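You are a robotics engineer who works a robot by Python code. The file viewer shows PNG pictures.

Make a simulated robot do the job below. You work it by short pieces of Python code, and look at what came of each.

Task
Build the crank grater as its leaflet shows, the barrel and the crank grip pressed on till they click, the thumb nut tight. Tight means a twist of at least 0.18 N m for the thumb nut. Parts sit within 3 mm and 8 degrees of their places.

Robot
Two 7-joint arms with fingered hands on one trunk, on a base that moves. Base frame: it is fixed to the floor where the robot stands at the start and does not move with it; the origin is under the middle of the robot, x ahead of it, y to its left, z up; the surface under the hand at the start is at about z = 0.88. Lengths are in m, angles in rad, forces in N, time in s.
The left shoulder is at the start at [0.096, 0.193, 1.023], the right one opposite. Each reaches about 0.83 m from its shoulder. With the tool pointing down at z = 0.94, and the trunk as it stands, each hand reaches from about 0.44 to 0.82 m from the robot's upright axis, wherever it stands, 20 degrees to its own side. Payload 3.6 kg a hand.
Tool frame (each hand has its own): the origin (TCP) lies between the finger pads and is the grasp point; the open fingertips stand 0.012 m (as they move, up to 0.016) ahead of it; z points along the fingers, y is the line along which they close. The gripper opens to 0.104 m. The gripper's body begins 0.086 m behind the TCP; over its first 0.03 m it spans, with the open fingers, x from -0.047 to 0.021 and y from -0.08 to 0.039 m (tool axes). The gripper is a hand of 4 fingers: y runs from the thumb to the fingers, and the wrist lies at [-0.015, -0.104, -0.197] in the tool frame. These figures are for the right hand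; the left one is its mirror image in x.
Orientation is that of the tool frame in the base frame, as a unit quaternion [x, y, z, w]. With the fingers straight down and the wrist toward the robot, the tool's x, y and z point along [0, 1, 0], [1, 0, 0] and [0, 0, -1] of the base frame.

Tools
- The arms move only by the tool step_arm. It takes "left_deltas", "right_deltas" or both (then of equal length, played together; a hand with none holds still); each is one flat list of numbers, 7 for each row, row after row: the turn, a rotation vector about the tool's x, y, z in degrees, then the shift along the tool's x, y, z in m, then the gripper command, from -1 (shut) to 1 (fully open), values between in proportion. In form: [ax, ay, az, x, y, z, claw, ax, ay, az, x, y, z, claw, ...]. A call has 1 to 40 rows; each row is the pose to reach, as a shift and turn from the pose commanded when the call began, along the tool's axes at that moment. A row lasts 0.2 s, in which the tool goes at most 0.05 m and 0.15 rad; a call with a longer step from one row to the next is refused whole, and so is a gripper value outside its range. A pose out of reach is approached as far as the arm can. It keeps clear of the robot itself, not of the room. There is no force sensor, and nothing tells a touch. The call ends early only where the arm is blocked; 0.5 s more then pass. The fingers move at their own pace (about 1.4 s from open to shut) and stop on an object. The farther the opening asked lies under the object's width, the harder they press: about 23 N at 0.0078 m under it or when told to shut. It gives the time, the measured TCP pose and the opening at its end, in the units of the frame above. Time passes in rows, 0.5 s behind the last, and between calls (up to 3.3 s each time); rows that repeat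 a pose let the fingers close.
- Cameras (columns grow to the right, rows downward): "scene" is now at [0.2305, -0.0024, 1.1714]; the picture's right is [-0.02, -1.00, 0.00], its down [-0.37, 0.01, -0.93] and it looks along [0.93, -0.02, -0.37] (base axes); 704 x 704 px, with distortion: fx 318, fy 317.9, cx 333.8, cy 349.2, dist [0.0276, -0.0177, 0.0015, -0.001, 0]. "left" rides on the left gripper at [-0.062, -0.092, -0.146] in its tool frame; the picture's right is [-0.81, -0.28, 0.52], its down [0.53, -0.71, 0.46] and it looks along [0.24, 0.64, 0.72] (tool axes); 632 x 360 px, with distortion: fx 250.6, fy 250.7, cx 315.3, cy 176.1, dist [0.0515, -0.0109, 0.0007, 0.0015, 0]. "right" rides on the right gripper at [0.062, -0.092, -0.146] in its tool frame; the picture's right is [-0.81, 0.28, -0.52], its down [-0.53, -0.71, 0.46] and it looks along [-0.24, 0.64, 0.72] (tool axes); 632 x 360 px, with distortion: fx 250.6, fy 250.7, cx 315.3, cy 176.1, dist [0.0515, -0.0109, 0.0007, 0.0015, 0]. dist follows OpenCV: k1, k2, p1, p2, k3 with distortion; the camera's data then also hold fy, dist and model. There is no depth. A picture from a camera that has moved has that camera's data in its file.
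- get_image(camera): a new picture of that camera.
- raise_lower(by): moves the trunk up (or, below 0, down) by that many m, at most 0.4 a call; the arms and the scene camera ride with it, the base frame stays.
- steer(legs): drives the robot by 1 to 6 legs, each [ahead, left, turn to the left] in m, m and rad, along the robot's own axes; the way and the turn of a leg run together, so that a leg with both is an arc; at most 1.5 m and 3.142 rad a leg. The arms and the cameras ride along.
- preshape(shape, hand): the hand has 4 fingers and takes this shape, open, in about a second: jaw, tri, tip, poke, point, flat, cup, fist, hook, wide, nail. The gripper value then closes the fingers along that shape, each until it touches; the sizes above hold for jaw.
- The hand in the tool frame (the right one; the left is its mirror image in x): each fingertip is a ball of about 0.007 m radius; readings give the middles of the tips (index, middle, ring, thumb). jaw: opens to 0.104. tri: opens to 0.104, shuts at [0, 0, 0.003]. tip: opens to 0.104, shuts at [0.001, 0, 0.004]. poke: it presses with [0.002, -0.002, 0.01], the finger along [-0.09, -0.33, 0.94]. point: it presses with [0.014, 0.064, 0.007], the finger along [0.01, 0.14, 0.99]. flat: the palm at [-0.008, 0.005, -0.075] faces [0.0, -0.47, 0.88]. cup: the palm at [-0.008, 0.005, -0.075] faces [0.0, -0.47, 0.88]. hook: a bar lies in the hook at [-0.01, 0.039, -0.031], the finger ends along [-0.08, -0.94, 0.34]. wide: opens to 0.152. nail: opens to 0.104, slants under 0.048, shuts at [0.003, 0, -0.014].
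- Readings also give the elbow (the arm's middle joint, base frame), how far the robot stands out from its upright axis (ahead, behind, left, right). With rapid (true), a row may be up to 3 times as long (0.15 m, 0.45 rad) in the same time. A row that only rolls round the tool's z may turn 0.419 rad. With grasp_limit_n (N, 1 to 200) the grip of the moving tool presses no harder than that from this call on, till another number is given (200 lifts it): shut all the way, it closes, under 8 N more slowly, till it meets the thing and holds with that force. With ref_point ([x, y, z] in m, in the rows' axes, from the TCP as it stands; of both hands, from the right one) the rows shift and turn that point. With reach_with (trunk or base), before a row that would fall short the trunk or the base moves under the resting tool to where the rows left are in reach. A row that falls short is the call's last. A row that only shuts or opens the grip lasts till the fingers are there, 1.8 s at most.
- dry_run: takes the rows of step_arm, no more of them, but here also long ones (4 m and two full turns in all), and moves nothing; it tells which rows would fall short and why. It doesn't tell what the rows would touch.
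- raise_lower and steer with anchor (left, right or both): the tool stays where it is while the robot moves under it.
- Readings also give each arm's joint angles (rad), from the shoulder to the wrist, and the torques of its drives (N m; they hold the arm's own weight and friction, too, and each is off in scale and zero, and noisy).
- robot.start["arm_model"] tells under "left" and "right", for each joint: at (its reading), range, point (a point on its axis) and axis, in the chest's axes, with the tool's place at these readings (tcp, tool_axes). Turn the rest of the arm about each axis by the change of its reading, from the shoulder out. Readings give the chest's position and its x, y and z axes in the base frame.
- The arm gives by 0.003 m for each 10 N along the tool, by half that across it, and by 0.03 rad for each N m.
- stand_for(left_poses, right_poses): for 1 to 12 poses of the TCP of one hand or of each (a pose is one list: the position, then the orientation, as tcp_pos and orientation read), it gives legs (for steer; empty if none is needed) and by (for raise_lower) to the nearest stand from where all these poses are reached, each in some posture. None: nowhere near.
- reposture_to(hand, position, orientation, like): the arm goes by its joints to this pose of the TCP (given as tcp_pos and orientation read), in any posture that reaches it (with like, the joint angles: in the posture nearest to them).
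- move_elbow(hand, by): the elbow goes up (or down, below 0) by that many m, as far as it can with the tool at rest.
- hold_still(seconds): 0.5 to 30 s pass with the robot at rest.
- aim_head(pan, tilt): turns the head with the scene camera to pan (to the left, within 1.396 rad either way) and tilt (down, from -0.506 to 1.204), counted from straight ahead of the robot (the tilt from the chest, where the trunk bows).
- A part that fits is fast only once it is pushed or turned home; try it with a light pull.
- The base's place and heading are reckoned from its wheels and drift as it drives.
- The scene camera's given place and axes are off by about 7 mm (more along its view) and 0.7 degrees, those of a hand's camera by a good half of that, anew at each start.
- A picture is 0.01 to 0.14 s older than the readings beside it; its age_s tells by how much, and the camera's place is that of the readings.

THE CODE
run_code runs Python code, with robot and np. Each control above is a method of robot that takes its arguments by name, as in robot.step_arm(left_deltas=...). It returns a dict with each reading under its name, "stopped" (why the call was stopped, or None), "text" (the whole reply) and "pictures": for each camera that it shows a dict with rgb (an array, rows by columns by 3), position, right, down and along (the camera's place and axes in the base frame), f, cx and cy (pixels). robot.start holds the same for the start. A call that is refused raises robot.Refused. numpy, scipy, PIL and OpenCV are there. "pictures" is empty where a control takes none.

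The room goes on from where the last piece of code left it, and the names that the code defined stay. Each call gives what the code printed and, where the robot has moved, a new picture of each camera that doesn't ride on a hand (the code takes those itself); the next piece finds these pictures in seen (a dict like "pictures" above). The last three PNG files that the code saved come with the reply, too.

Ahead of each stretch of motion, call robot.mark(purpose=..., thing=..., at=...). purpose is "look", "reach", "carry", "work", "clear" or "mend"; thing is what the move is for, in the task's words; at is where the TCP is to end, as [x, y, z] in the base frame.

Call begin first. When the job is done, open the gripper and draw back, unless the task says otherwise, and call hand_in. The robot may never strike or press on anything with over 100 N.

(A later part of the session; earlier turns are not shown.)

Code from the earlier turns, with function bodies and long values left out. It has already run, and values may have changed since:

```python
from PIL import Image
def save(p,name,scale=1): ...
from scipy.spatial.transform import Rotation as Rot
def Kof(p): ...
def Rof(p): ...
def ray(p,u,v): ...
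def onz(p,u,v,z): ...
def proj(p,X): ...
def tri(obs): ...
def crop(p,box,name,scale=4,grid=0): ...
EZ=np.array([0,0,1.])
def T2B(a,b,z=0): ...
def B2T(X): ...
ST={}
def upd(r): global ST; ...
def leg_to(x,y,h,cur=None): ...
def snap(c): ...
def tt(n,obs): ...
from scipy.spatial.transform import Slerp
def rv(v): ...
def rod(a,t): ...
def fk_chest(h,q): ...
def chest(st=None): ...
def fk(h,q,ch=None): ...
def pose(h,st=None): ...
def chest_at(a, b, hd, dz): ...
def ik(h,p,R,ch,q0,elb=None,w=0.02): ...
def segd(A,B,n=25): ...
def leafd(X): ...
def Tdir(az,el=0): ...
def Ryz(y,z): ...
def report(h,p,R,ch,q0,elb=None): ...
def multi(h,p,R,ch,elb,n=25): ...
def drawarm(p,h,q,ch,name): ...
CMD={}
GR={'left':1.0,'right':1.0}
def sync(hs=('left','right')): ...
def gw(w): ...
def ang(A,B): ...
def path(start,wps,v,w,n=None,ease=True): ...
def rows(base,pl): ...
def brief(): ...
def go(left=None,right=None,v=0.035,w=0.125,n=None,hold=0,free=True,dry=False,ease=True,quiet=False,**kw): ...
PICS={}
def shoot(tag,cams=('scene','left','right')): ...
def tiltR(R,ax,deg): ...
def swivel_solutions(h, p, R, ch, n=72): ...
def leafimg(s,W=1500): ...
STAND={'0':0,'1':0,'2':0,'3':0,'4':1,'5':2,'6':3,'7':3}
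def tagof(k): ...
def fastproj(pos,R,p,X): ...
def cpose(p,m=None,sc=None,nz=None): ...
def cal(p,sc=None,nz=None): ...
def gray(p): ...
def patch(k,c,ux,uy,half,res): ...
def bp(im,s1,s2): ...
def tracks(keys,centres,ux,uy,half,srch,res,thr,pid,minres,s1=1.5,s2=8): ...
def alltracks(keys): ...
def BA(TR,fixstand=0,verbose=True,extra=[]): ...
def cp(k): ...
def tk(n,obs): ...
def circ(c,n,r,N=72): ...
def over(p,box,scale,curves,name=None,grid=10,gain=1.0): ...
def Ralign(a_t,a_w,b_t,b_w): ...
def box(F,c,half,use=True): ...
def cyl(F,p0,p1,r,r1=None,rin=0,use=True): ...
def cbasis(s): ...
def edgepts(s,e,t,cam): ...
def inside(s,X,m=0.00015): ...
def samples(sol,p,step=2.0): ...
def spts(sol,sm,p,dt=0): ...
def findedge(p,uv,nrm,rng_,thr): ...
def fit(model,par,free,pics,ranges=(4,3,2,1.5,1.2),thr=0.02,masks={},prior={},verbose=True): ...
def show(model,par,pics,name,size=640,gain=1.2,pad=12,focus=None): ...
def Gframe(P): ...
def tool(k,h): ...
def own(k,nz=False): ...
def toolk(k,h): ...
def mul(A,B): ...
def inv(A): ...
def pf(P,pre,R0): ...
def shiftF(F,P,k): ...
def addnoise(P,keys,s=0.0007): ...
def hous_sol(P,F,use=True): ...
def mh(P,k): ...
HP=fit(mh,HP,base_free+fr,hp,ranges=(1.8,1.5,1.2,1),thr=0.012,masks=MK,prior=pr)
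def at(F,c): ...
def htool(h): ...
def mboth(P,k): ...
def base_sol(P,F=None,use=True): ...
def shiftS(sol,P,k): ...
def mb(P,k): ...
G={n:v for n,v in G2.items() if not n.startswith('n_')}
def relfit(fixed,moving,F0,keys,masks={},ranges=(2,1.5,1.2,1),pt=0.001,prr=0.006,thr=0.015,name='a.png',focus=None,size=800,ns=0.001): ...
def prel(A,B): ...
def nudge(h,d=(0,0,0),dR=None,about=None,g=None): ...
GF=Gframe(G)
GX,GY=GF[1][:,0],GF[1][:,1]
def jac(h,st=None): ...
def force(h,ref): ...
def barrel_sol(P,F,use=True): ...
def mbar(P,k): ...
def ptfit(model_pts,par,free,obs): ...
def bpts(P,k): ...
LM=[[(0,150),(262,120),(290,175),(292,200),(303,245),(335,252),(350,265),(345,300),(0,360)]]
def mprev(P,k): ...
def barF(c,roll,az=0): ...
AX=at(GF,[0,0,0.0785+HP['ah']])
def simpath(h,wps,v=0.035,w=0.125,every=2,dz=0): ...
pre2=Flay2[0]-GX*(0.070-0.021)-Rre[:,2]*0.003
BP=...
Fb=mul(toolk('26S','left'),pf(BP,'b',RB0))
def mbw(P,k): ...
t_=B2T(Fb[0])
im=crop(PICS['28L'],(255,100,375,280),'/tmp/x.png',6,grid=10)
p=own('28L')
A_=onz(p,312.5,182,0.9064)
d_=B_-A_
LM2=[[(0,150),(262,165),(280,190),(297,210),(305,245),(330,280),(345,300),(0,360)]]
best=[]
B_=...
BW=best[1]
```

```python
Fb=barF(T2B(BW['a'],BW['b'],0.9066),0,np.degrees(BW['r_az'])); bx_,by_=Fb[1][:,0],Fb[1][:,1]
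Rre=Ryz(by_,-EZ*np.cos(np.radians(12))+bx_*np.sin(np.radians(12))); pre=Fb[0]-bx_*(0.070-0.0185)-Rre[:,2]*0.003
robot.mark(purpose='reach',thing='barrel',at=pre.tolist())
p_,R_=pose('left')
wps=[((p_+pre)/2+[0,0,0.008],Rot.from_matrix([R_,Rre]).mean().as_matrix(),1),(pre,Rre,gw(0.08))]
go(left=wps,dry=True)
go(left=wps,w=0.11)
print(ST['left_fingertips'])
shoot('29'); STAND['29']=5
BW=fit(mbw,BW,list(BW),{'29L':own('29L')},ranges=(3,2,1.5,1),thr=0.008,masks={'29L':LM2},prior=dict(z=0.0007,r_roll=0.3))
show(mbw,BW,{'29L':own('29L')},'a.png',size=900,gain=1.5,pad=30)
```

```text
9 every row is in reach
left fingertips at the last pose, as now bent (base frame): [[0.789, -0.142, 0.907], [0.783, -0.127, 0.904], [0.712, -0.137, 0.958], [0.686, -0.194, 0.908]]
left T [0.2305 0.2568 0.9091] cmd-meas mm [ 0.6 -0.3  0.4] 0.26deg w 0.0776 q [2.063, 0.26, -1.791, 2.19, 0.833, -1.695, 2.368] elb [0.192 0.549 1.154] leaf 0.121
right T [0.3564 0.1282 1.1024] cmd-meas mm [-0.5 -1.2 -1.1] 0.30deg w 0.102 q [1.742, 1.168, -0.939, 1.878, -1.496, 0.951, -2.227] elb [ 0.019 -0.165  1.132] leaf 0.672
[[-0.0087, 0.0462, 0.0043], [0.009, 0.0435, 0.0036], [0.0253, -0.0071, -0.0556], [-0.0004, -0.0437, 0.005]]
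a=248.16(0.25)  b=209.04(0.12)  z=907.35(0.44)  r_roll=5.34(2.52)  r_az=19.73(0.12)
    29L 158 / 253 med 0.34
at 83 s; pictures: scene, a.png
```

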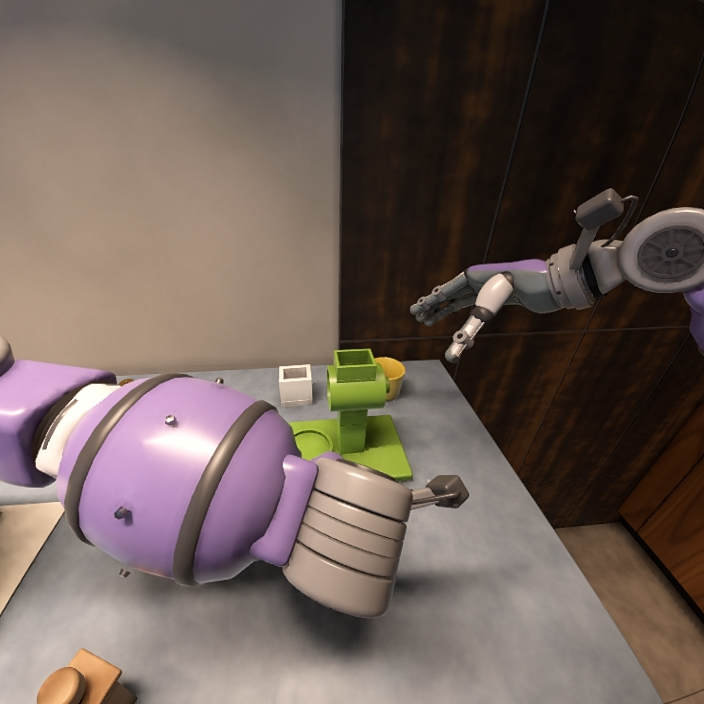

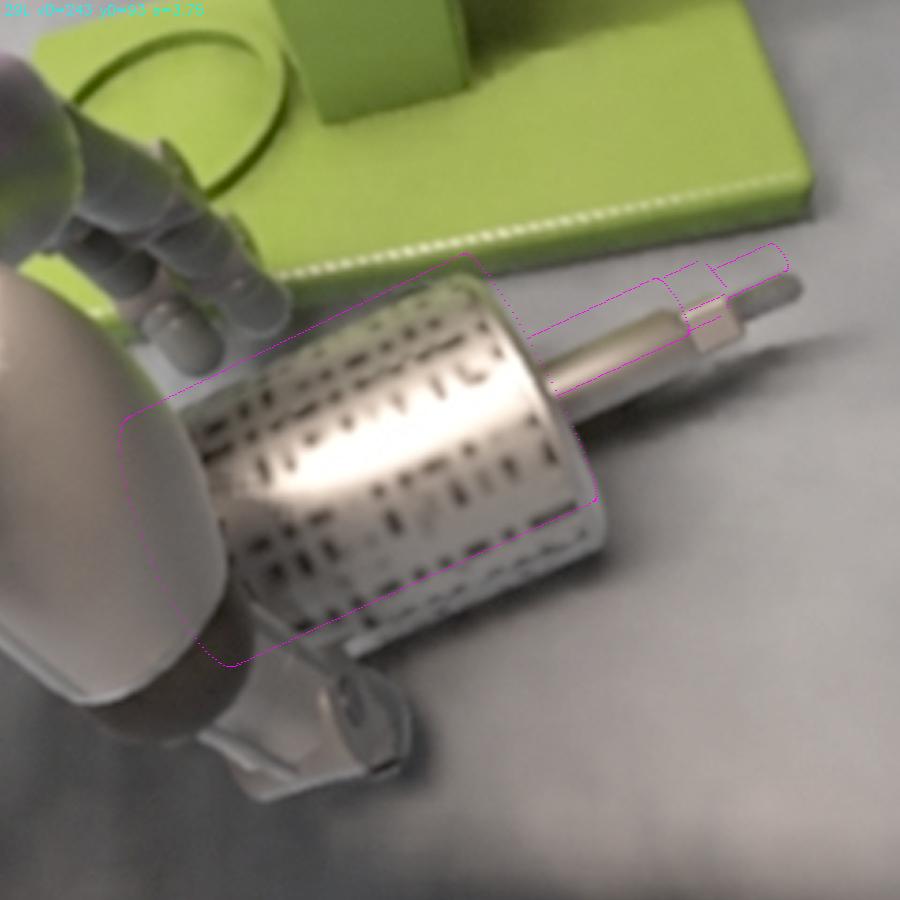

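```python
BW.update(a=0.2385,b=0.2045,z=0.9066,r_az=np.radians(18.5),r_roll=np.radians(-20))
BW=fit(mbw,BW,list(BW),{'29L':own('29L')},ranges=(3,2,1.5,1),thr=0.008,masks={'29L':LM2},prior=dict(z=0.0005,r_roll=0.3))
show(mbw,BW,{'29L':own('29L')},'a.png',size=900,gain=1.5,pad=30)
Fb=barF(T2B(BW['a'],BW['b'],0.9066),0,np.degrees(BW['r_az'])); print(mul(inv(Fb),pose('left'))[0])
```

```text
a=236.71(0.19)  b=204.51(0.12)  z=906.37(0.35)  r_roll=-36.04(2.96)  r_az=17.91(0.16)
    29L 162 / 268 med 0.43
[-0.0516  0.0104  0.0025]
at 83 s; pictures: a.png
```

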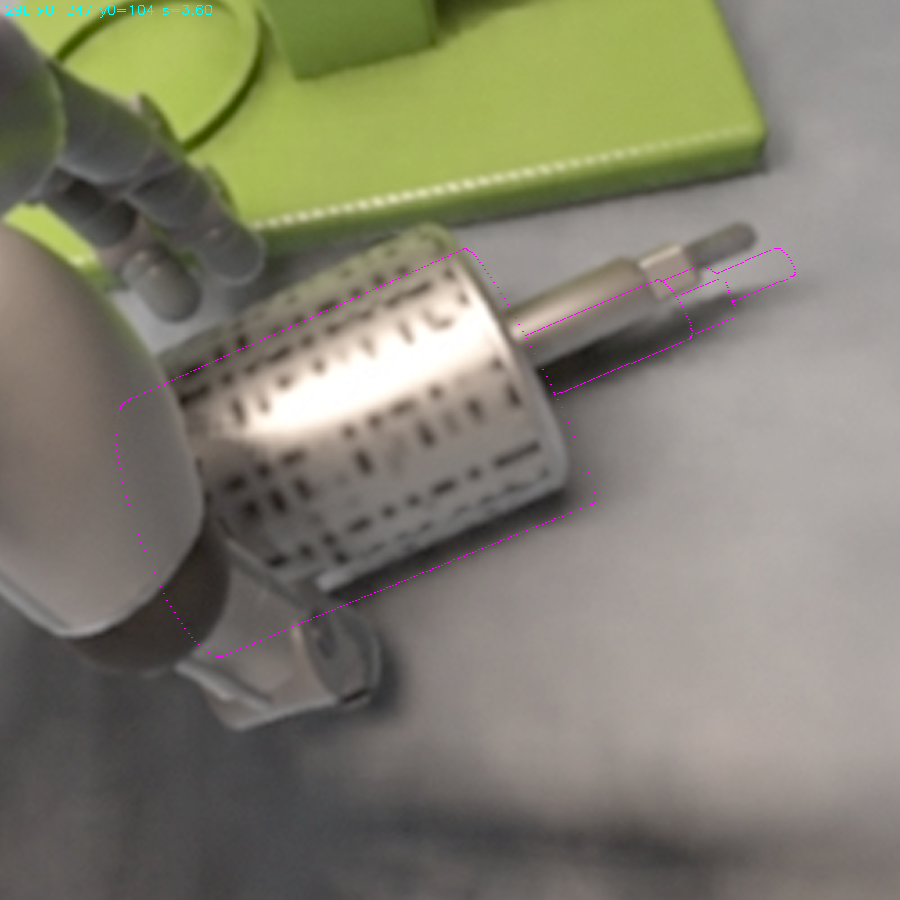

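```python
go(left=[nudge('left',-by_*0.004,g=gw(0.066))],free=False,quiet=True)
go(left=[nudge('left',g=-1)],free=False)
print(ST['left_fingertips'])
robot.mark(purpose='carry',thing='barrel',at=T2B(0.355,0.385,1.016).tolist())
go(left=[nudge('left',[0,0,0.012])+(0.008,),nudge('left',[0,0,0.05])],free=False)
print(ST['left_fingertips'])
shoot('30'); STAND['30']=5
save(PICS['30L'],'left.png',2)
```

```text
left T [0.2285 0.2553 0.909 ] cmd-meas mm [-1.1 -0.1  0.5] 0.22deg w 0.0481 q [2.063, 0.251, -1.805, 2.192, 0.833, -1.695, 2.384] elb [0.193 0.546 1.158] leaf 0.124
right T [0.3565 0.1282 1.1024] cmd-meas mm [-0.6 -1.1 -1.1] 0.30deg w 0.102 q [1.731, 1.168, -0.942, 1.878, -1.497, 0.942, -2.231] elb [ 0.02  -0.166  1.135] leaf 0.672
[[-0.0085, 0.0306, 0.0032], [0.0094, 0.0315, 0.0042], [0.0251, -0.0067, -0.057], [-0.0006, -0.0322, 0.0031]]
left T [0.2274 0.2553 0.9591] cmd-meas mm [-0.1 -0.1  0.4] 0.30deg w 0.0437 q [2.138, 0.264, -1.696, 2.215, 0.962, -1.738, 2.342] elb [0.192 0.549 1.187] leaf 0.132
right T [0.3567 0.1268 1.1023] cmd-meas mm [-0.9  0.2 -1. ] 0.30deg w 0.102 q [1.726, 1.168, -0.946, 1.876, -1.497, 0.937, -2.232] elb [ 0.019 -0.166  1.136] leaf 0.673
[[-0.0085, 0.0306, 0.0032], [0.0085, 0.03, 0.0037], [0.0246, -0.005, -0.0648], [-0.0004, -0.0309, 0.0027]]
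at 86 s; pictures: scene, left.png
```

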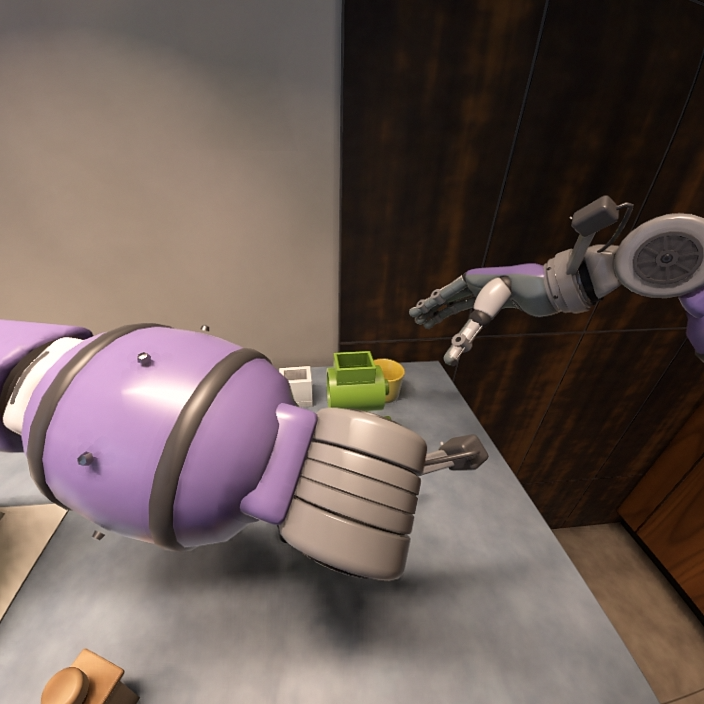

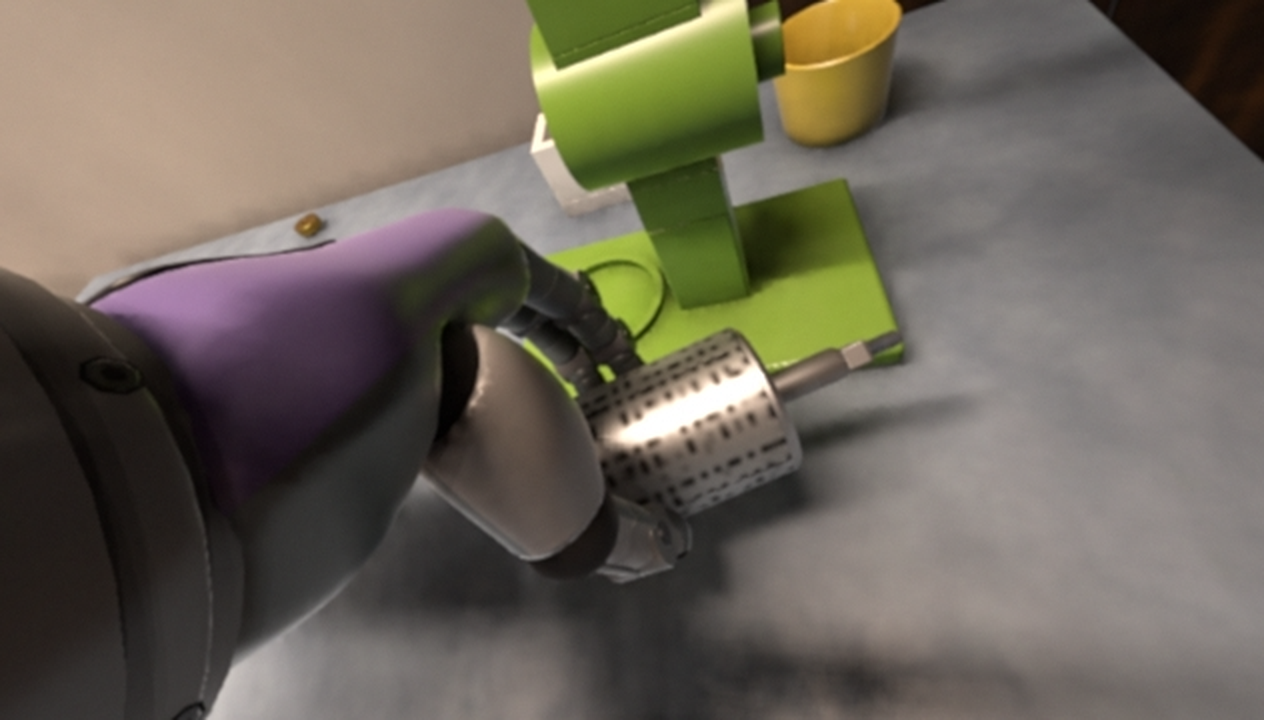

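```python
Fb=barF(T2B(0.2425,0.2065,0.9066),0,18.5); RB0=Rre.T@Fb[1]; t_=Rre.T@(Fb[0]-(pre-by_*0.004))
BP.update(bx=t_[0],by=t_[1],bz=t_[2],r_bx=0,r_by=0,r_bz=0,dr=0.0258,dL=0.0705)
p=own('30L')
BP=ptfit(bpts,BP,['bx','by','r_by','r_bz'],[('30L',p,'base',380.5,196),('30L',p,'tip',449.5,169)])
LM3=[[(0,150),(262,120),(325,170),(322,186),(295,200),(303,243),(345,255),(350,300),(0,360)]]
pri=dict(bx=.002,by=.001,bz=.001,r_bx=.2,r_by=.04,r_bz=.03)
BP['r_bx']=np.radians(30)
BP=fit(mbar,BP,list(pri),{'30L':p},ranges=(3,2,1.5,1),thr=0.01,masks={'30L':LM3},prior=pri)
show(mbar,BP,{'30L':p},'a.png',size=900)
crop(p,(400,155,460,200),'b.png',16,grid=10)
```

```text
[-0.  0.  0. -0.]
bx=-47.83(0.14)  by=0.66(0.32)  bz=14.59(0.52)  r_bx=31.67(2.43)  r_by=1.50(0.40)  r_bz=-1.28(0.21)
    30L 153 / 253 med 0.35
at 86 s; pictures: a.png, b.png
```

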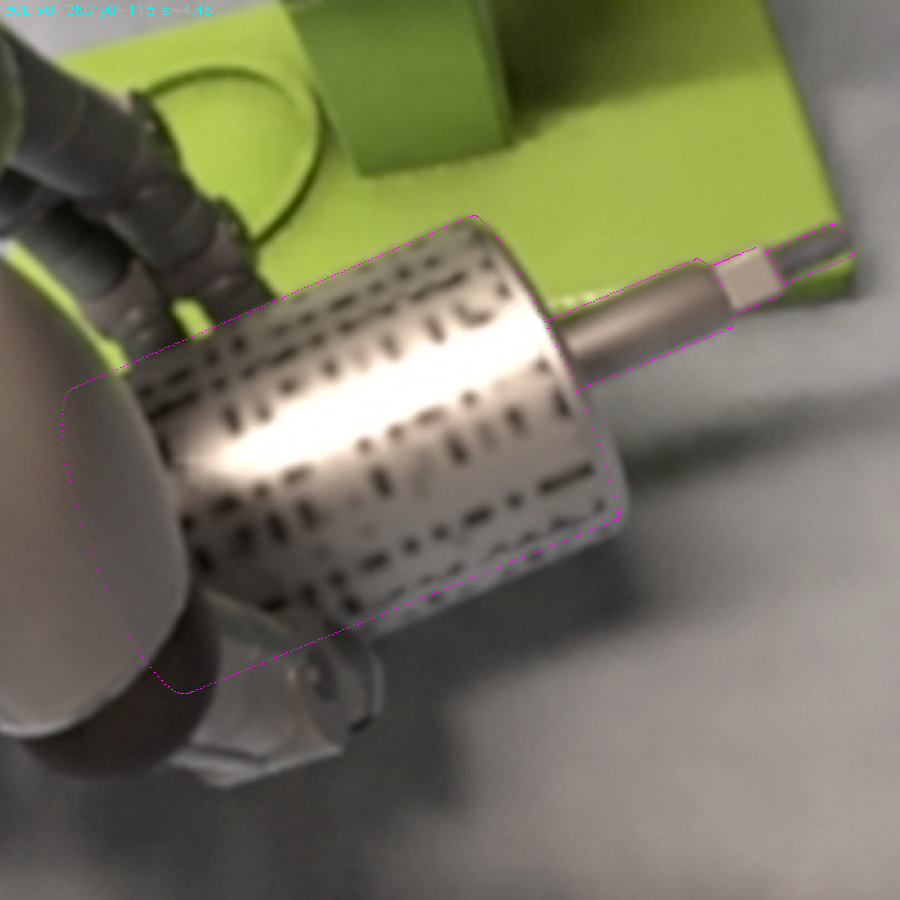

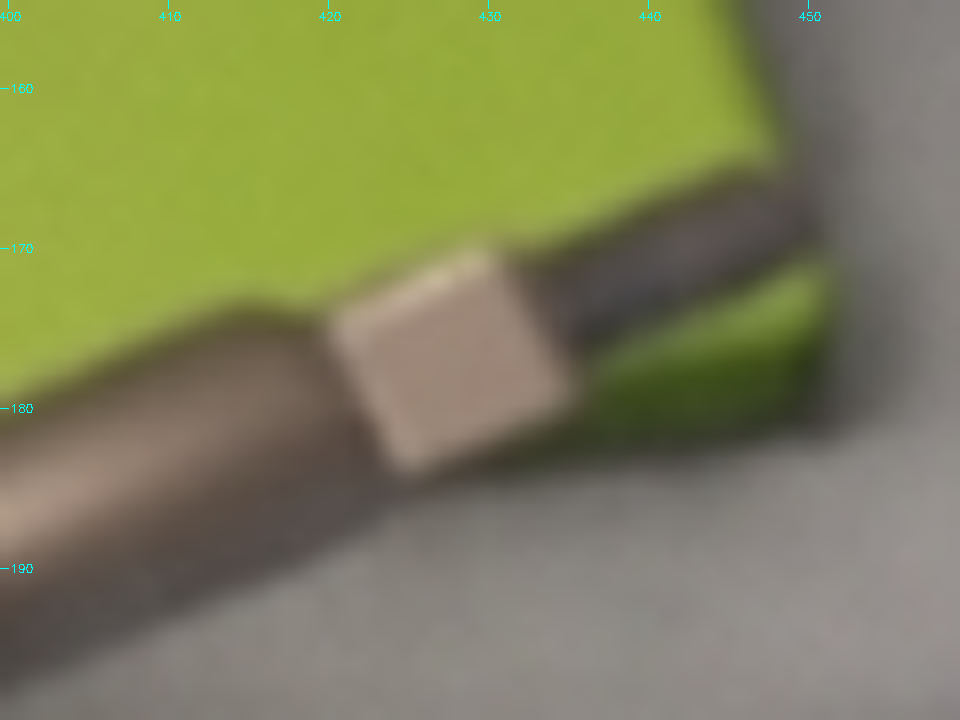

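```python
BT=pf(BP,'b',RB0)
def bins(depth,roll=90):
    return mul((AX[0]+GX*(HP['x0']+depth),GF[1]@rod(np.array([1.,0,0]),np.radians(roll))),inv(BT))
for roll in (0,90): print(roll,B2T(bins(-0.06,roll)[1][:,1]+T2B(0,0)))
p0_,R0_=bins(-0.060); p_,R_=pose('left'); sl=Slerp([0,1],Rot.from_matrix([R_,R0_]))
wps=[(T2B(0.255,0.33,1.015),sl(0.3).as_matrix(),-1),(T2B(0.30,0.385,1.02),sl(0.65).as_matrix(),-1),(p0_,R0_,-1)]
simpath('left',wps+[(*bins(0.033),-1)]); go(left=wps+[(*bins(0.033),-1)],dry=True);
```

```text
0 [ 0.8508  0.0179 -0.5252]
90 [0.5252 0.0168 0.8508]
0 [0.233 0.27  0.97 ] [ 2.17  0.31 -1.71  2.27  0.92 -1.75  2.34] 0.000 0.000 elb [0.189 0.563 1.195] wr [0.106 0.289 1.153] leaf 0.128 0.367
2 [0.252 0.322 1.009] [ 2.27  0.49 -1.78  2.46  0.73 -1.75  2.27] 0.000 0.000 elb [0.168 0.618 1.22 ] wr [0.09  0.346 1.162] leaf 0.133 0.314
4 [0.28  0.361 1.018] [ 2.24  0.65 -1.91  2.51  0.36 -1.7   2.16] 0.006 0.015 elb [0.148 0.663 1.205] wr [0.095 0.388 1.131] leaf 0.140 0.272
6 [0.311 0.383 1.019] [ 2.17  0.79 -2.06  2.5  -0.11 -1.6   2.09] 0.000 0.000 elb [0.124 0.699 1.18 ] wr [0.102 0.426 1.086] leaf 0.142 0.236
8 [0.345 0.378 1.017] [ 2.11  0.76 -2.17  2.35 -0.48 -1.53  2.14] 0.000 0.000 elb [0.128 0.694 1.163] wr [0.13  0.434 1.036] leaf 0.120 0.220
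10 [0.352 0.321 1.017] [ 2.05  0.56 -2.11  2.24 -0.46 -1.63  2.11] 0.000 0.000 elb [0.162 0.641 1.149] wr [0.137 0.381 1.026] leaf 0.100 0.269
12 [0.352 0.284 1.017] [ 2.02  0.44 -2.06  2.18 -0.41 -1.68  2.08] 0.000 0.000 elb [0.177 0.605 1.142] wr [0.137 0.343 1.026] leaf 0.092 0.306
13 left hand would fall short: row 5, 6, 7 (row 5: joint 4 at its end (1 is at the shoulder); short by 0.021 m and 0.105 rad; another posture of the arm reaches the last pose; with reach_with the robot looks for a place from which the rows are in reach)
left fingertips at the last pose, as now bent (base frame): [[0.869, -0.117, 1.043], [0.868, -0.101, 1.039], [0.791, -0.084, 1.042], [0.836, -0.116, 0.989]]
at 86 s; pictures: scene
```

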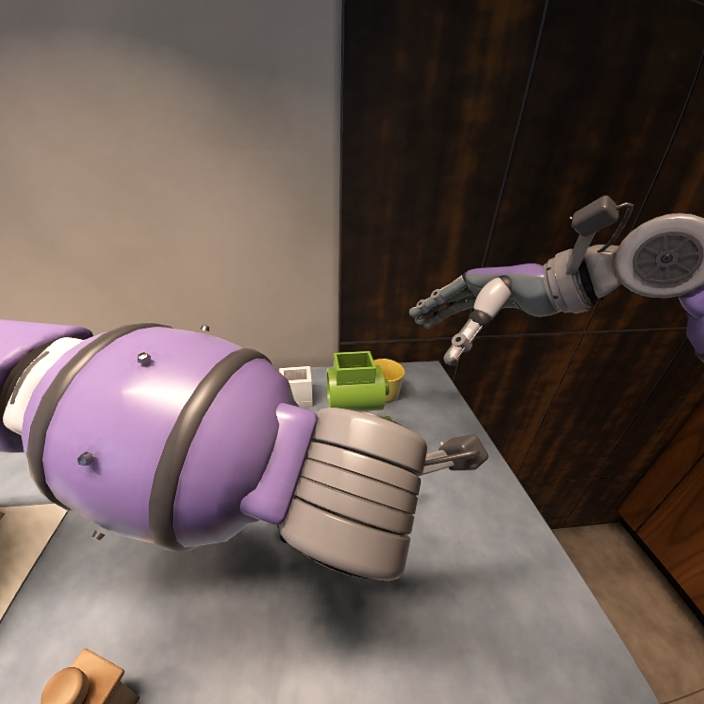

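```python
wps=[(T2B(0.265,0.335,1.015),sl(0.12).as_matrix(),-1),(T2B(0.335,0.39,1.02),sl(0.45).as_matrix(),-1),(p0_,R0_,-1)]
go(left=wps,dry=True)
r=robot.dry_run(left_deltas=rows(pose('left'),path((*pose('left'),-1),wps,0.035,0.125)))
if 'every row' in r['text']:
    go(left=wps)
    shoot('31'); STAND['31']=5
    HF=at(GF,[0,0,0.0785]); FIX=base_sol(G)+hous_sol(HP,HF)
    show(lambda P,k:FIX+barrel_sol(BP,mul(toolk(k,'left'),BT)),{}, {k:own(k) for k in['31S','31L','31R']},'a.png',focus=(AX[0]-GX*0.07,0.1))
```

```text
12 every row is in reach
left fingertips at the last pose, as now bent (base frame): [[0.849, -0.026, 1.043], [0.849, -0.01, 1.039], [0.771, 0.007, 1.042], [0.817, -0.025, 0.989]]
left T [0.3519 0.3763 1.0154] cmd-meas mm [0.  0.3 1.3] 0.31deg w 0.0434 q [2.059, 0.787, -2.11, 2.323, -0.543, -1.492, 2.105] elb [0.124 0.699 1.144] leaf 0.112
right T [0.3568 0.1268 1.1026] cmd-meas mm [-1.   0.3 -1.3] 0.30deg w 0.102 q [1.742, 1.168, -0.939, 1.878, -1.496, 0.951, -2.227] elb [ 0.021 -0.167  1.132] leaf 0.673
at 89 s; pictures: scene, a.png
```

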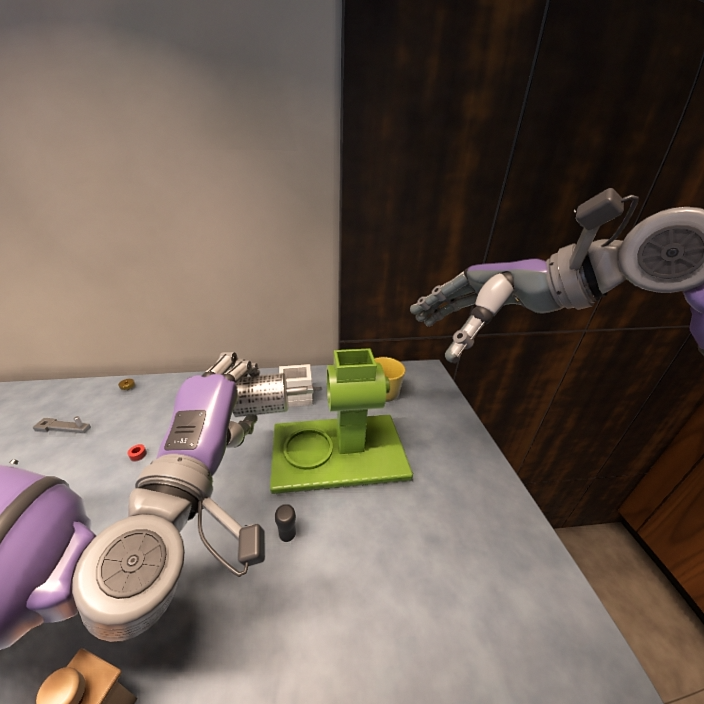

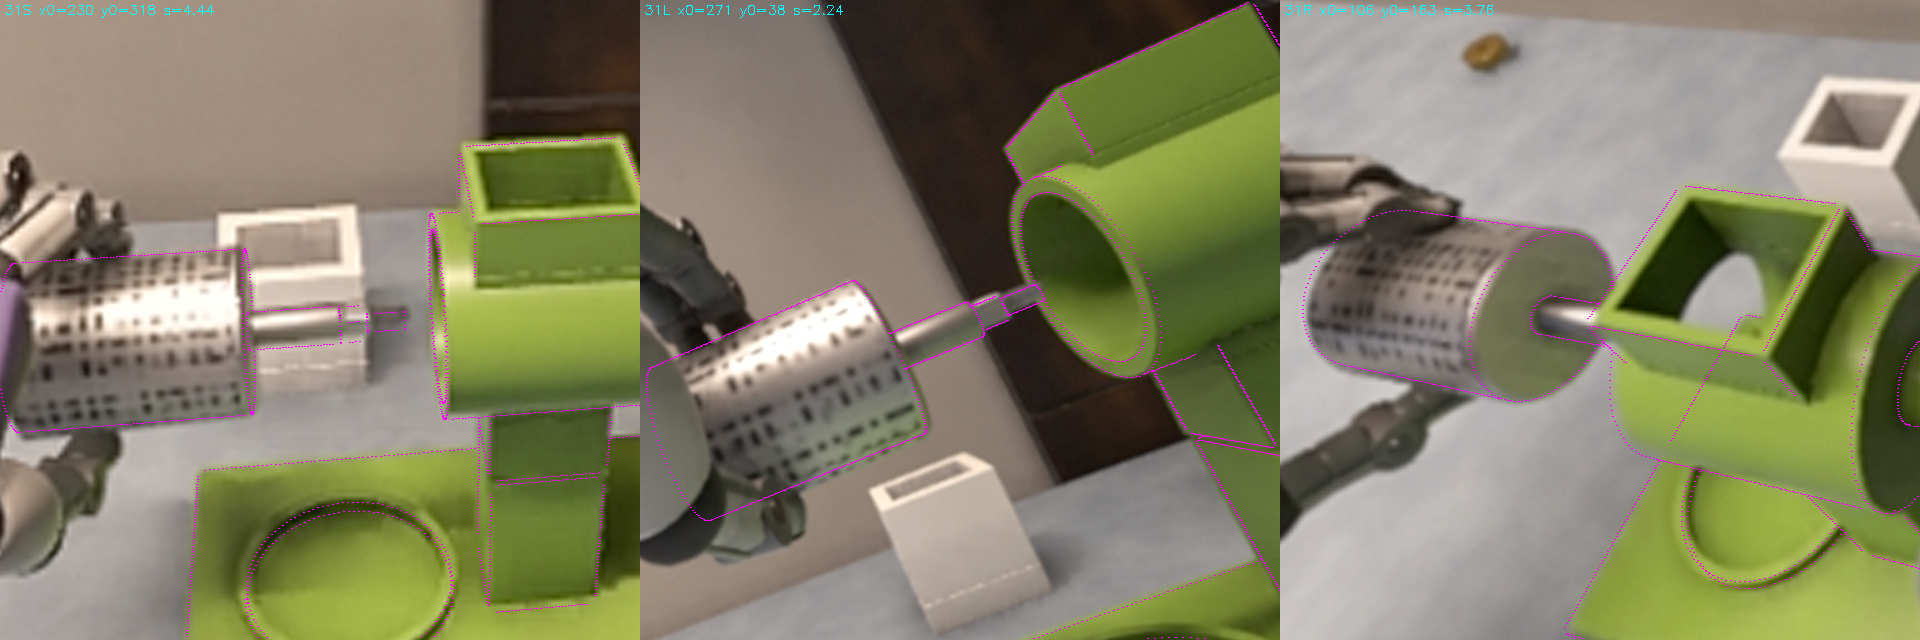

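```python
LH=[[(0,140),(120,125),(220,100),(262,118),(325,170),(400,160),(455,160),(410,240),(350,300),(0,360)]]
RHm=[[(632,120),(410,98),(322,150),(345,190),(275,310),(280,335),(330,320),(632,360)]]
def mH(P,k): 
    return shiftS(hous_sol(P,(HF[0]+[P['ox'],P['oy'],P['oz']],HF[1]@rv([P['r_ox'],P['r_oy'],P['r_oz']])))+base_sol(G,use=False),P,k)
ks=['24S','25L','26L','30L','31L','31R','31S']; H2={n:v for n,v in HP.items() if not n.startswith('n_')}; H2.update(ox=0,oy=0,oz=0,r_ox=0,r_oy=0,r_oz=0)
H2,fr,pr=addnoise(H2,ks); pr.update(x1=.001,x2=.001,x0=.0005,bR=.001,R=.0003,Ri=.0003)
H2=fit(mH,H2,['ox','oy','oz','r_ox','r_oy','r_oz','x0','x1','x2','bR','R','Ri']+fr,{k:own(k) for k in ks},ranges=(2.5,1.8,1.2,1),masks={'25L':LH,'26L':LH,'31R':RHm},prior=pr,thr=0.012)
HF=(HF[0]+[H2['ox'],H2['oy'],H2['oz']],HF[1]@rv([H2['r_ox'],H2['r_oy'],H2['r_oz']])); prel(GF,HF)
for n in['x0','x1','x2','bR','R','Ri']: HP[n]=H2[n]
AX=at(HF,[0,0,HP['ah']])
F0=mul(toolk('31S','left'),BT); prel(AX,F0)
F=relfit(hous_sol(HP,HF),lambda F:barrel_sol(BP,F),F0,['31S','31L','31R'],masks={'31L':LM3,'31R':RHm},pt=0.0015,prr=0.03,focus=(AX[0]-GX*0.07,0.1),size=640,thr=0.01); r_=prel(AX,F); print('axis dir',r_[1][:,0])
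```

```text
ox=1.01(0.31)  oy=0.47(0.28)  oz=-0.04(0.29)  r_ox=-0.18(0.08)  r_oy=0.43(0.04)  r_oz=0.06(0.06)  x0=-34.93(0.06)  x1=39.53(0.06)  x2=50.34(0.09)  bR=11.89(0.08)  R=32.30(0.04)  Ri=27.02(0.09)  n_24Sx=-0.14(0.50)  n_24Sy=-0.38(0.29)  n_24Sz=0.07(0.43)  n_25Lx=0.72(0.38)  n_25Ly=1.34(0.33)  n_25Lz=-0.27(0.30)  n_26Lx=1.26(0.35)  n_26Ly=0.66(0.31)  n_26Lz=1.22(0.30)  n_30Lx=0.60(0.35)  n_30Ly=-1.11(0.29)  n_30Lz=-0.19(0.32)  n_31Lx=-1.86(0.31)  n_31Ly=0.75(0.28)  n_31Lz=0.13(0.29)  n_31Rx=-0.37(0.31)  n_31Ry=-0.83(0.34)  n_31Rz=-1.11(0.39)  n_31Sx=-0.21(0.52)  n_31Sy=-0.42(0.29)  n_31Sz=0.14(0.43)
    24S 222 / 226 med 0.25    25L 260 / 358 med 0.20    26L 304 / 384 med 0.17    30L 201 / 204 med 0.25    31L 483 / 491 med 0.21    31R 261 / 263 med 0.20    31S 221 / 227 med 0.28
rel mm [-0.25  1.09 78.46] deg [-0.18  0.43  0.06]
rel mm [-94.63  -1.2   -1.57] deg [89.92 -0.37  0.19]
mx=1.52(0.16)  my=0.70(0.11)  mz=-0.54(0.08)  r_mx=-0.22(1.60)  r_my=1.93(0.19)  r_mz=1.25(0.14)  n_31Sx=-0.23(0.49)  n_31Sy=-0.49(0.10)  n_31Sz=0.08(0.38)  n_31Lx=-1.86(0.11)  n_31Ly=0.75(0.05)  n_31Lz=0.12(0.03)  n_31Rx=-0.46(0.10)  n_31Ry=-1.01(0.22)  n_31Rz=-0.80(0.27)
    31S 363 / 373 med 0.34    31L 619 / 735 med 0.23    31R 402 / 411 med 0.25
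rel mm [-94.99   0.44  -2.11] deg [89.67  0.16  2.68]
axis dir [0.9991 0.0317 0.028 ]
at 89 s; pictures: a.png
```

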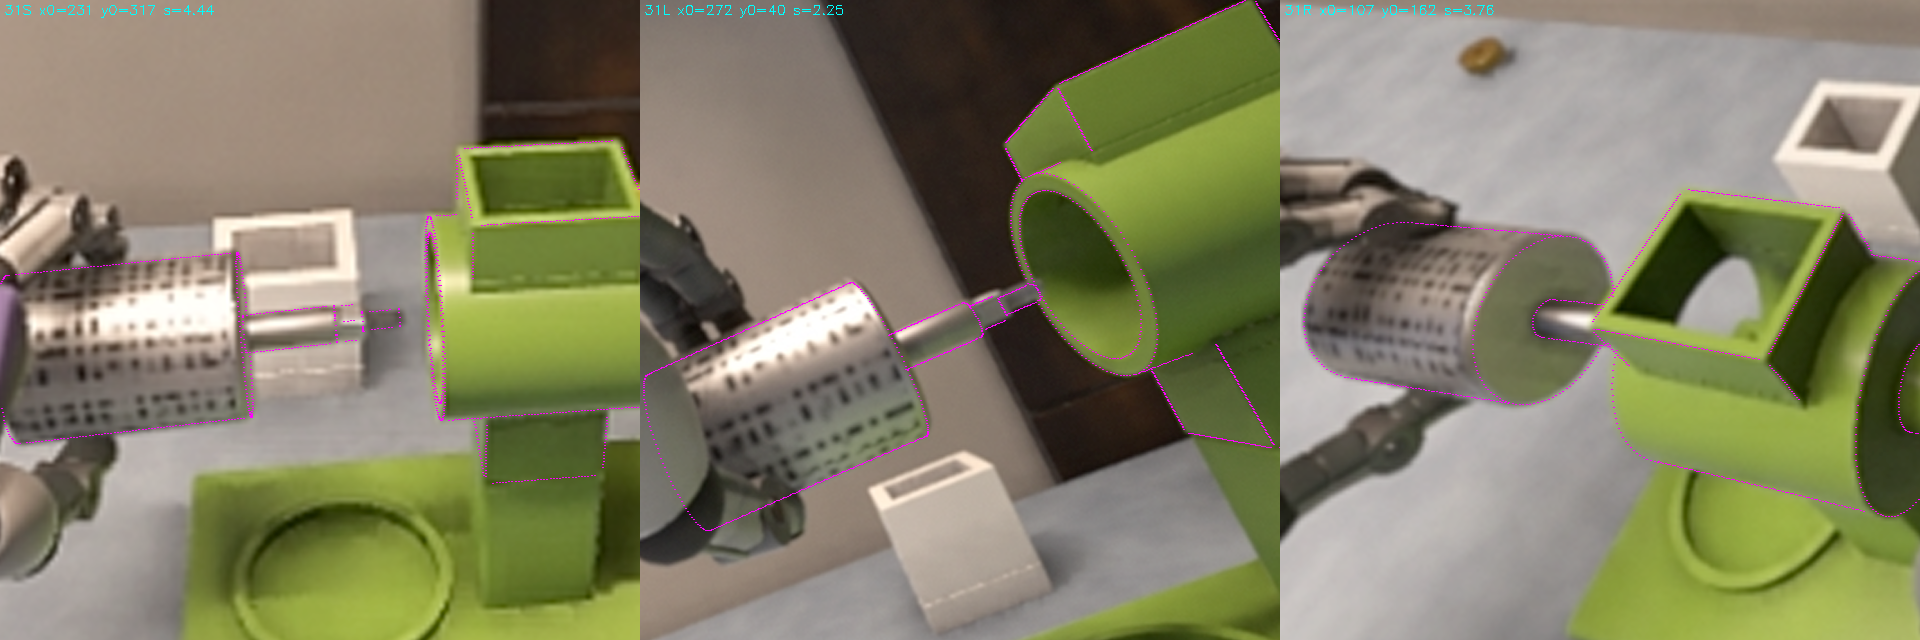

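```python
def servo(h,Fnow,Fdes,g=None):
    p,R=mul(mul(Fdes,inv(Fnow)),CMD[h]); return (p,R,GR[h] if g is None else g)
def bdes(depth,dz=0): return mul(AX,(np.array([HP['x0']+depth,0,dz]),rod(np.array([1.,0,0]),np.pi/2)))
robot.mark(purpose='work',thing='barrel',at=bins(0.033)[0].tolist())
go(left=[servo('left',F,bdes(-0.035)),servo('left',F,bdes(-0.003))],v=0.015,free=False)
BT=mul(inv(toolk('31S','left')),F)
shoot('32'); STAND['32']=5
F0=mul(toolk('32S','left'),BT); prel(AX,F0)
F=relfit(hous_sol(HP,HF),lambda F:barrel_sol(BP,F),F0,['32S','32L','32R'],masks={'32L':LM3,'32R':RHm},pt=0.0015,prr=0.01,focus=(AX[0]-GX*0.04,0.08),size=640,thr=0.01); r_=prel(AX,F); print('axis dir',r_[1][:,0])
```

```text
left T [0.355  0.319  1.0208] cmd-meas mm [-1.7  0.6 -1.1] 0.26deg w 0.0434 q [2.026, 0.602, -2.051, 2.251, -0.475, -1.56, 2.049] elb [0.157 0.651 1.142] leaf 0.099
right T [0.3568 0.1268 1.1025] cmd-meas mm [-1.   0.3 -1.2] 0.30deg w 0.102 q [1.731, 1.168, -0.942, 1.876, -1.497, 0.942, -2.231] elb [ 0.02  -0.166  1.135] leaf 0.674
rel mm [-38.14   1.58   1.6 ] deg [90.16 -0.12  0.35]
mx=-1.28(0.28)  my=-0.36(0.15)  mz=-0.55(0.11)  r_mx=-0.00(0.57)  r_my=-0.81(0.30)  r_mz=0.14(0.22)  n_32Sx=-0.66(0.54)  n_32Sy=-0.25(0.11)  n_32Sz=0.21(0.43)  n_32Lx=-1.53(0.11)  n_32Ly=0.92(0.04)  n_32Lz=-0.38(0.04)  n_32Rx=-0.51(0.11)  n_32Ry=-1.13(0.24)  n_32Rz=-0.80(0.31)
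    32S 297 / 303 med 0.28    32L 467 / 568 med 0.24    32R 317 / 330 med 0.21
rel mm [-38.05   0.26   1.05] deg [90.16 -0.87 -0.18]
axis dir [ 0.9999 -0.0117  0.0077]
at 90 s; pictures: scene, a.png
```

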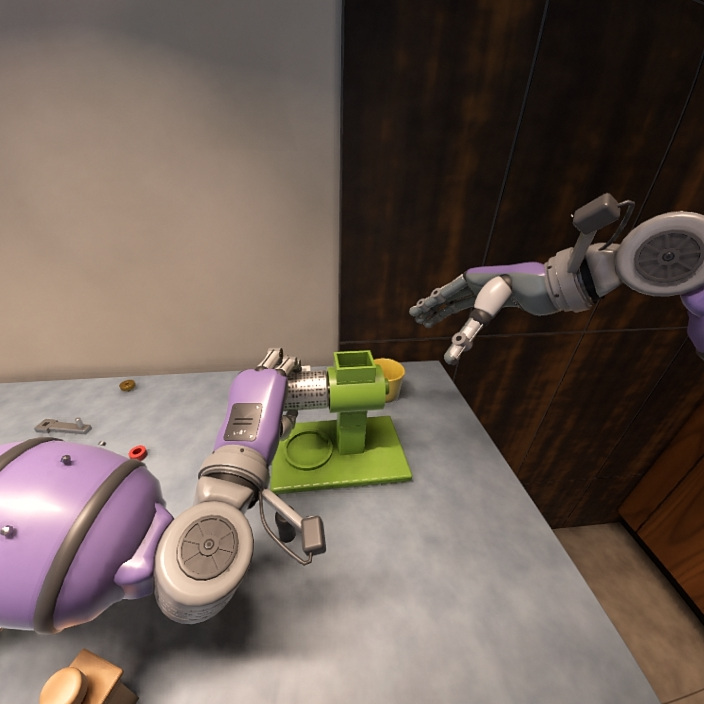

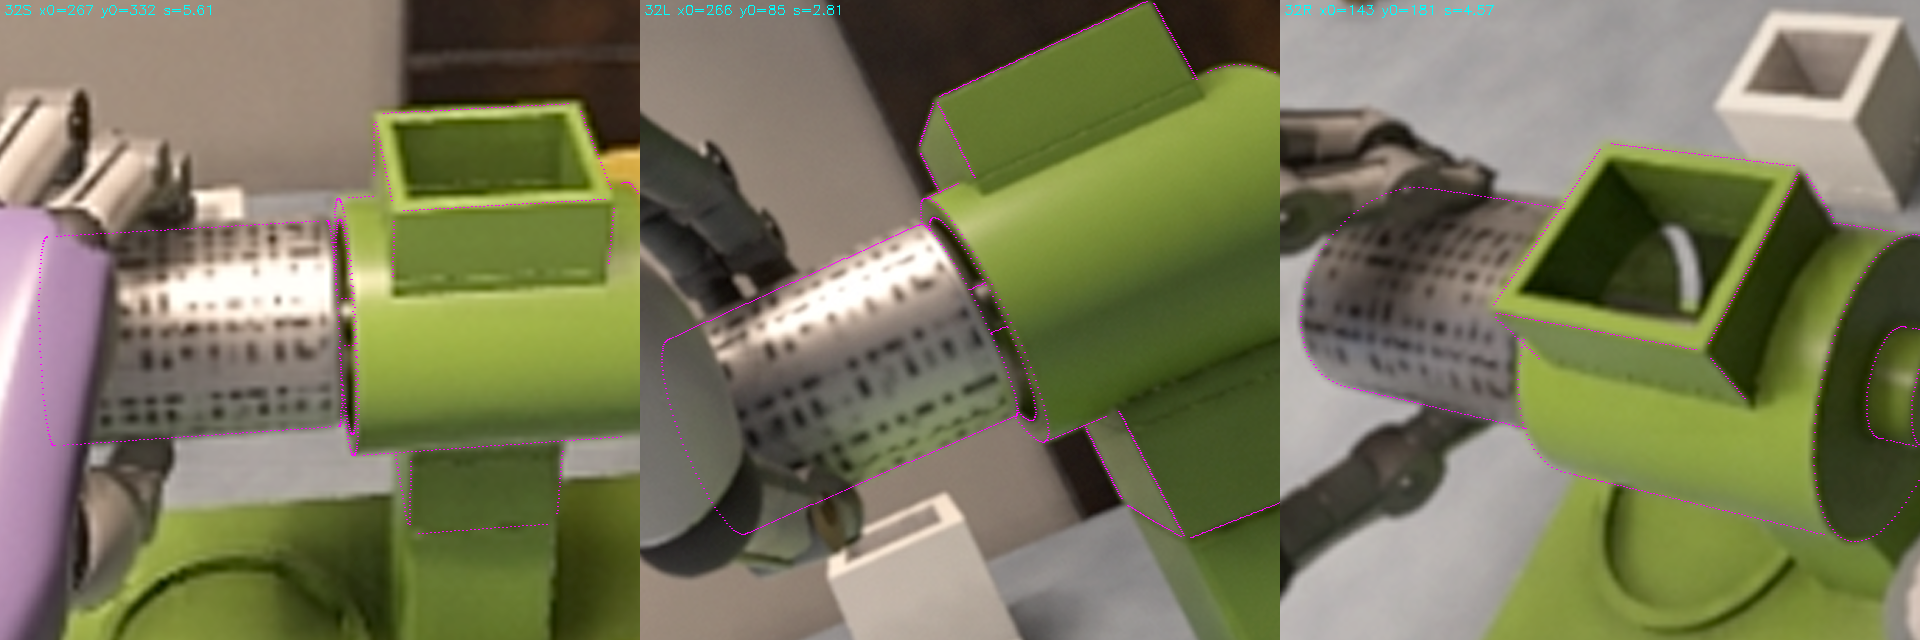

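```python
BT=mul(inv(toolk('32S','left')),F); refL=ST
tg=[servo('left',F,bdes(d,0.0001)) for d in(-0.0015,0.014,0.033)]
go(left=tg[:2],v=0.004,free=False); force('left',refL)
shoot('33'); STAND['33']=5
F0=mul(toolk('33S','left'),BT); prel(AX,F0)
F=relfit(hous_sol(HP,HF),lambda F:barrel_sol(BP,F),F0,['33S','33L','33R'],masks={'33L':LM3,'33R':RHm},pt=0.0015,prr=0.01,focus=(AX[0]-GX*0.03,0.08),size=640,thr=0.01); r_=prel(AX,F); print('axis dir',r_[1][:,0])
```

```text
left T [0.3525 0.3029 1.0199] cmd-meas mm [ 0.1 -0.4 -0.8] 0.19deg w 0.0434 q [2.004, 0.541, -2.021, 2.225, -0.452, -1.597, 2.014] elb [0.165 0.634 1.136] leaf 0.091
right T [0.3567 0.1268 1.1027] cmd-meas mm [-0.9  0.2 -1.4] 0.30deg w 0.102 q [1.731, 1.168, -0.942, 1.878, -1.497, 0.942, -2.231] elb [ 0.02  -0.166  1.135] leaf 0.673
left dtau [ 0.29 -0.28 -0.02  0.46  0.04  0.04 -0.03] push N (a,b,z) [-1.5  0.3 -0.1]
rel mm [-21.41  -0.69   0.1 ] deg [90.23 -0.   -0.25]
mx=0.46(0.40)  my=-0.30(0.39)  mz=-0.53(0.21)  r_mx=0.00(0.57)  r_my=-0.03(0.41)  r_mz=-0.06(0.40)  n_33Sx=-0.45(0.57)  n_33Sy=-0.34(0.12)  n_33Sz=0.09(0.45)  n_33Lx=-1.61(0.11)  n_33Ly=0.03(0.04)  n_33Lz=0.58(0.05)  n_33Rx=-0.49(0.11)  n_33Ry=-1.21(0.25)  n_33Rz=-0.68(0.34)
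    33S 245 / 254 med 0.26    33L 385 / 487 med 0.19    33R 308 / 320 med 0.25
rel mm [-21.01  -0.31  -0.42] deg [90.23  0.02 -0.32]
axis dir [ 1.     -0.0033 -0.0037]
at 92 s; pictures: scene, a.png
```

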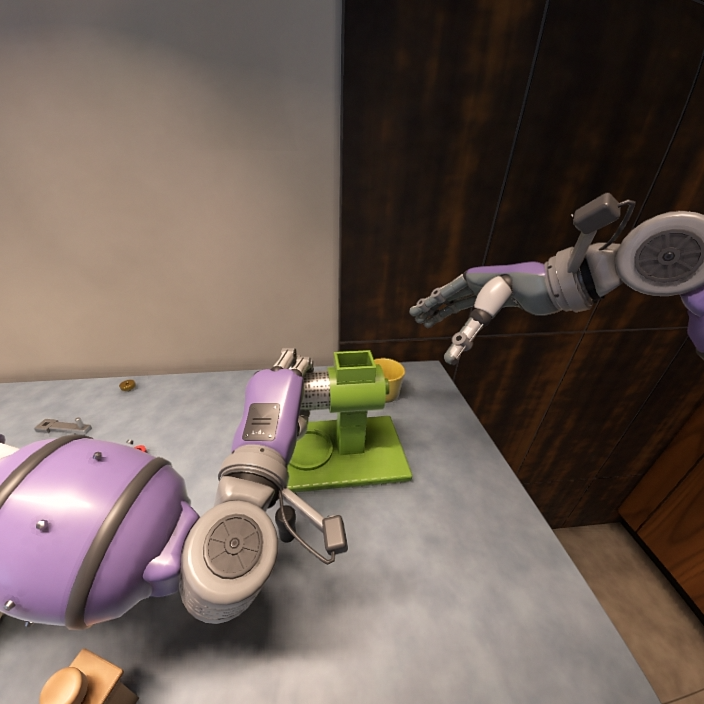

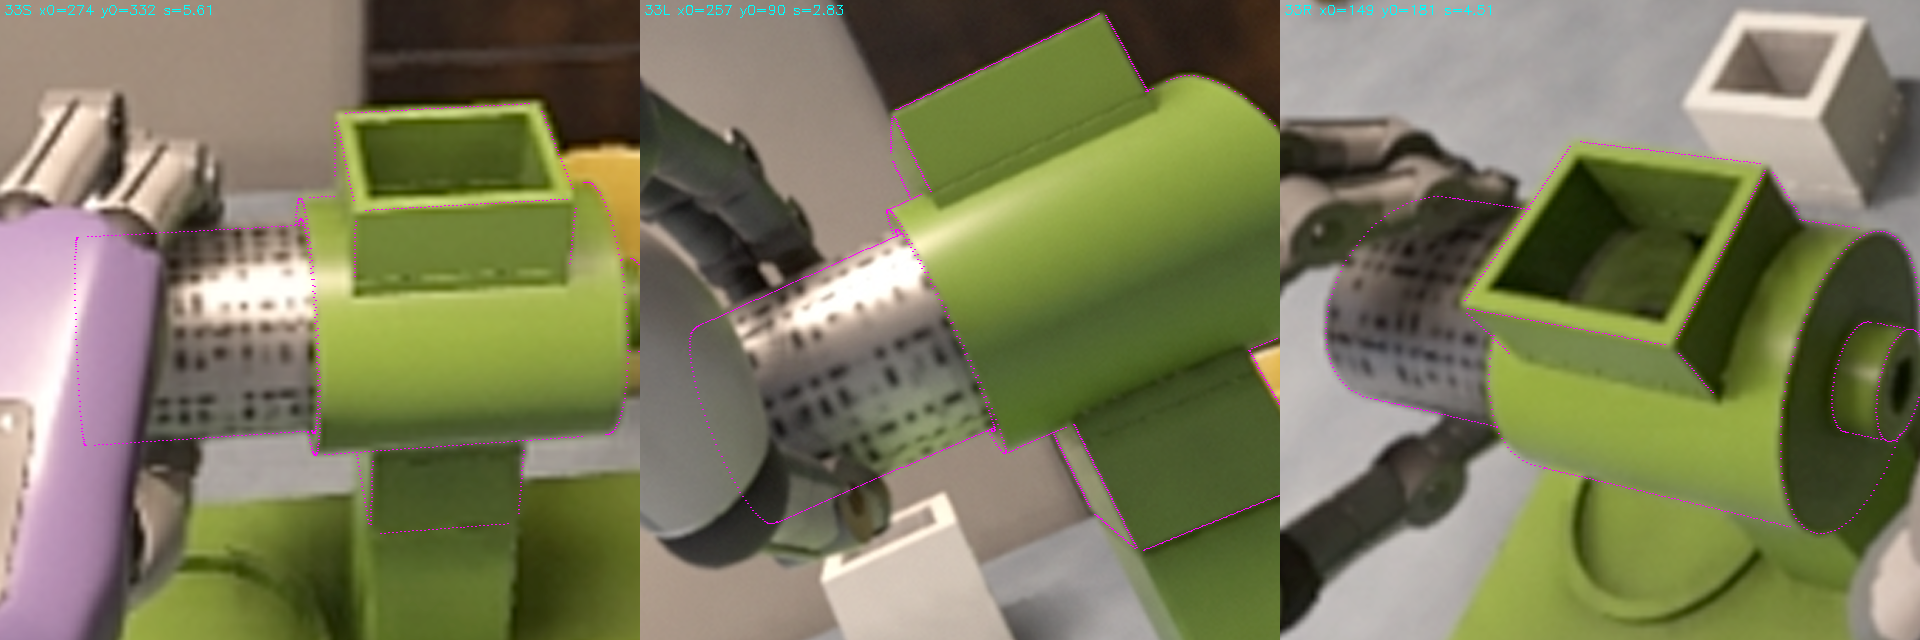

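```python
go(left=[nudge('left',AX[1][:,0]*0.020+[0,0,0.0002]+GY*0.0002)],v=0.005,free=False); force('left',refL)
shoot('34'); STAND['34']=5
F0=mul(toolk('34S','left'),BT); prel(AX,F0)
F=relfit(hous_sol(HP,HF),lambda F:barrel_sol(BP,F),F0,['34S','34L','34R'],masks={'34L':LM3,'34R':RHm},pt=0.0015,prr=0.01,focus=(AX[0]-GX*0.02,0.08),size=640,thr=0.01); r_=prel(AX,F); print('axis dir',r_[1][:,0])
```

```text
left T [0.3541 0.2831 1.0188] cmd-meas mm [-1.3 -0.6  0.3] 0.19deg w 0.0427 q [2.009, 0.473, -2.004, 2.197, -0.415, -1.63, 2.004] elb [0.173 0.614 1.134] leaf 0.088
right T [0.3568 0.1269 1.1026] cmd-meas mm [-0.9  0.1 -1.3] 0.30deg w 0.102 q [1.742, 1.168, -0.939, 1.878, -1.496, 0.949, -2.227] elb [ 0.02  -0.166  1.134] leaf 0.673
left dtau [ 0.51 -0.98  0.64  0.05 -0.17  0.08  0.02] push N (a,b,z) [ 0.3 -0.9  0.6]
rel mm [-1.91 -0.19 -0.35] deg [90.18  0.07 -0.19]
mx=0.21(0.53)  my=-0.32(0.45)  mz=0.20(0.40)  r_mx=-0.00(0.57)  r_my=-0.02(0.49)  r_mz=-0.04(0.50)  n_34Sx=-0.32(0.59)  n_34Sy=-0.52(0.11)  n_34Sz=0.08(0.45)  n_34Lx=-0.82(0.12)  n_34Ly=0.19(0.04)  n_34Lz=-0.34(0.05)  n_34Rx=-0.48(0.11)  n_34Ry=-1.19(0.26)  n_34Rz=-0.87(0.35)
    34S 223 / 246 med 0.26    34L 302 / 403 med 0.20    34R 300 / 304 med 0.22
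rel mm [-1.56 -0.05 -0.15] deg [90.18  0.09 -0.24]
axis dir [ 1.     -0.0016 -0.0036]
at 94 s; pictures: scene, a.png
```

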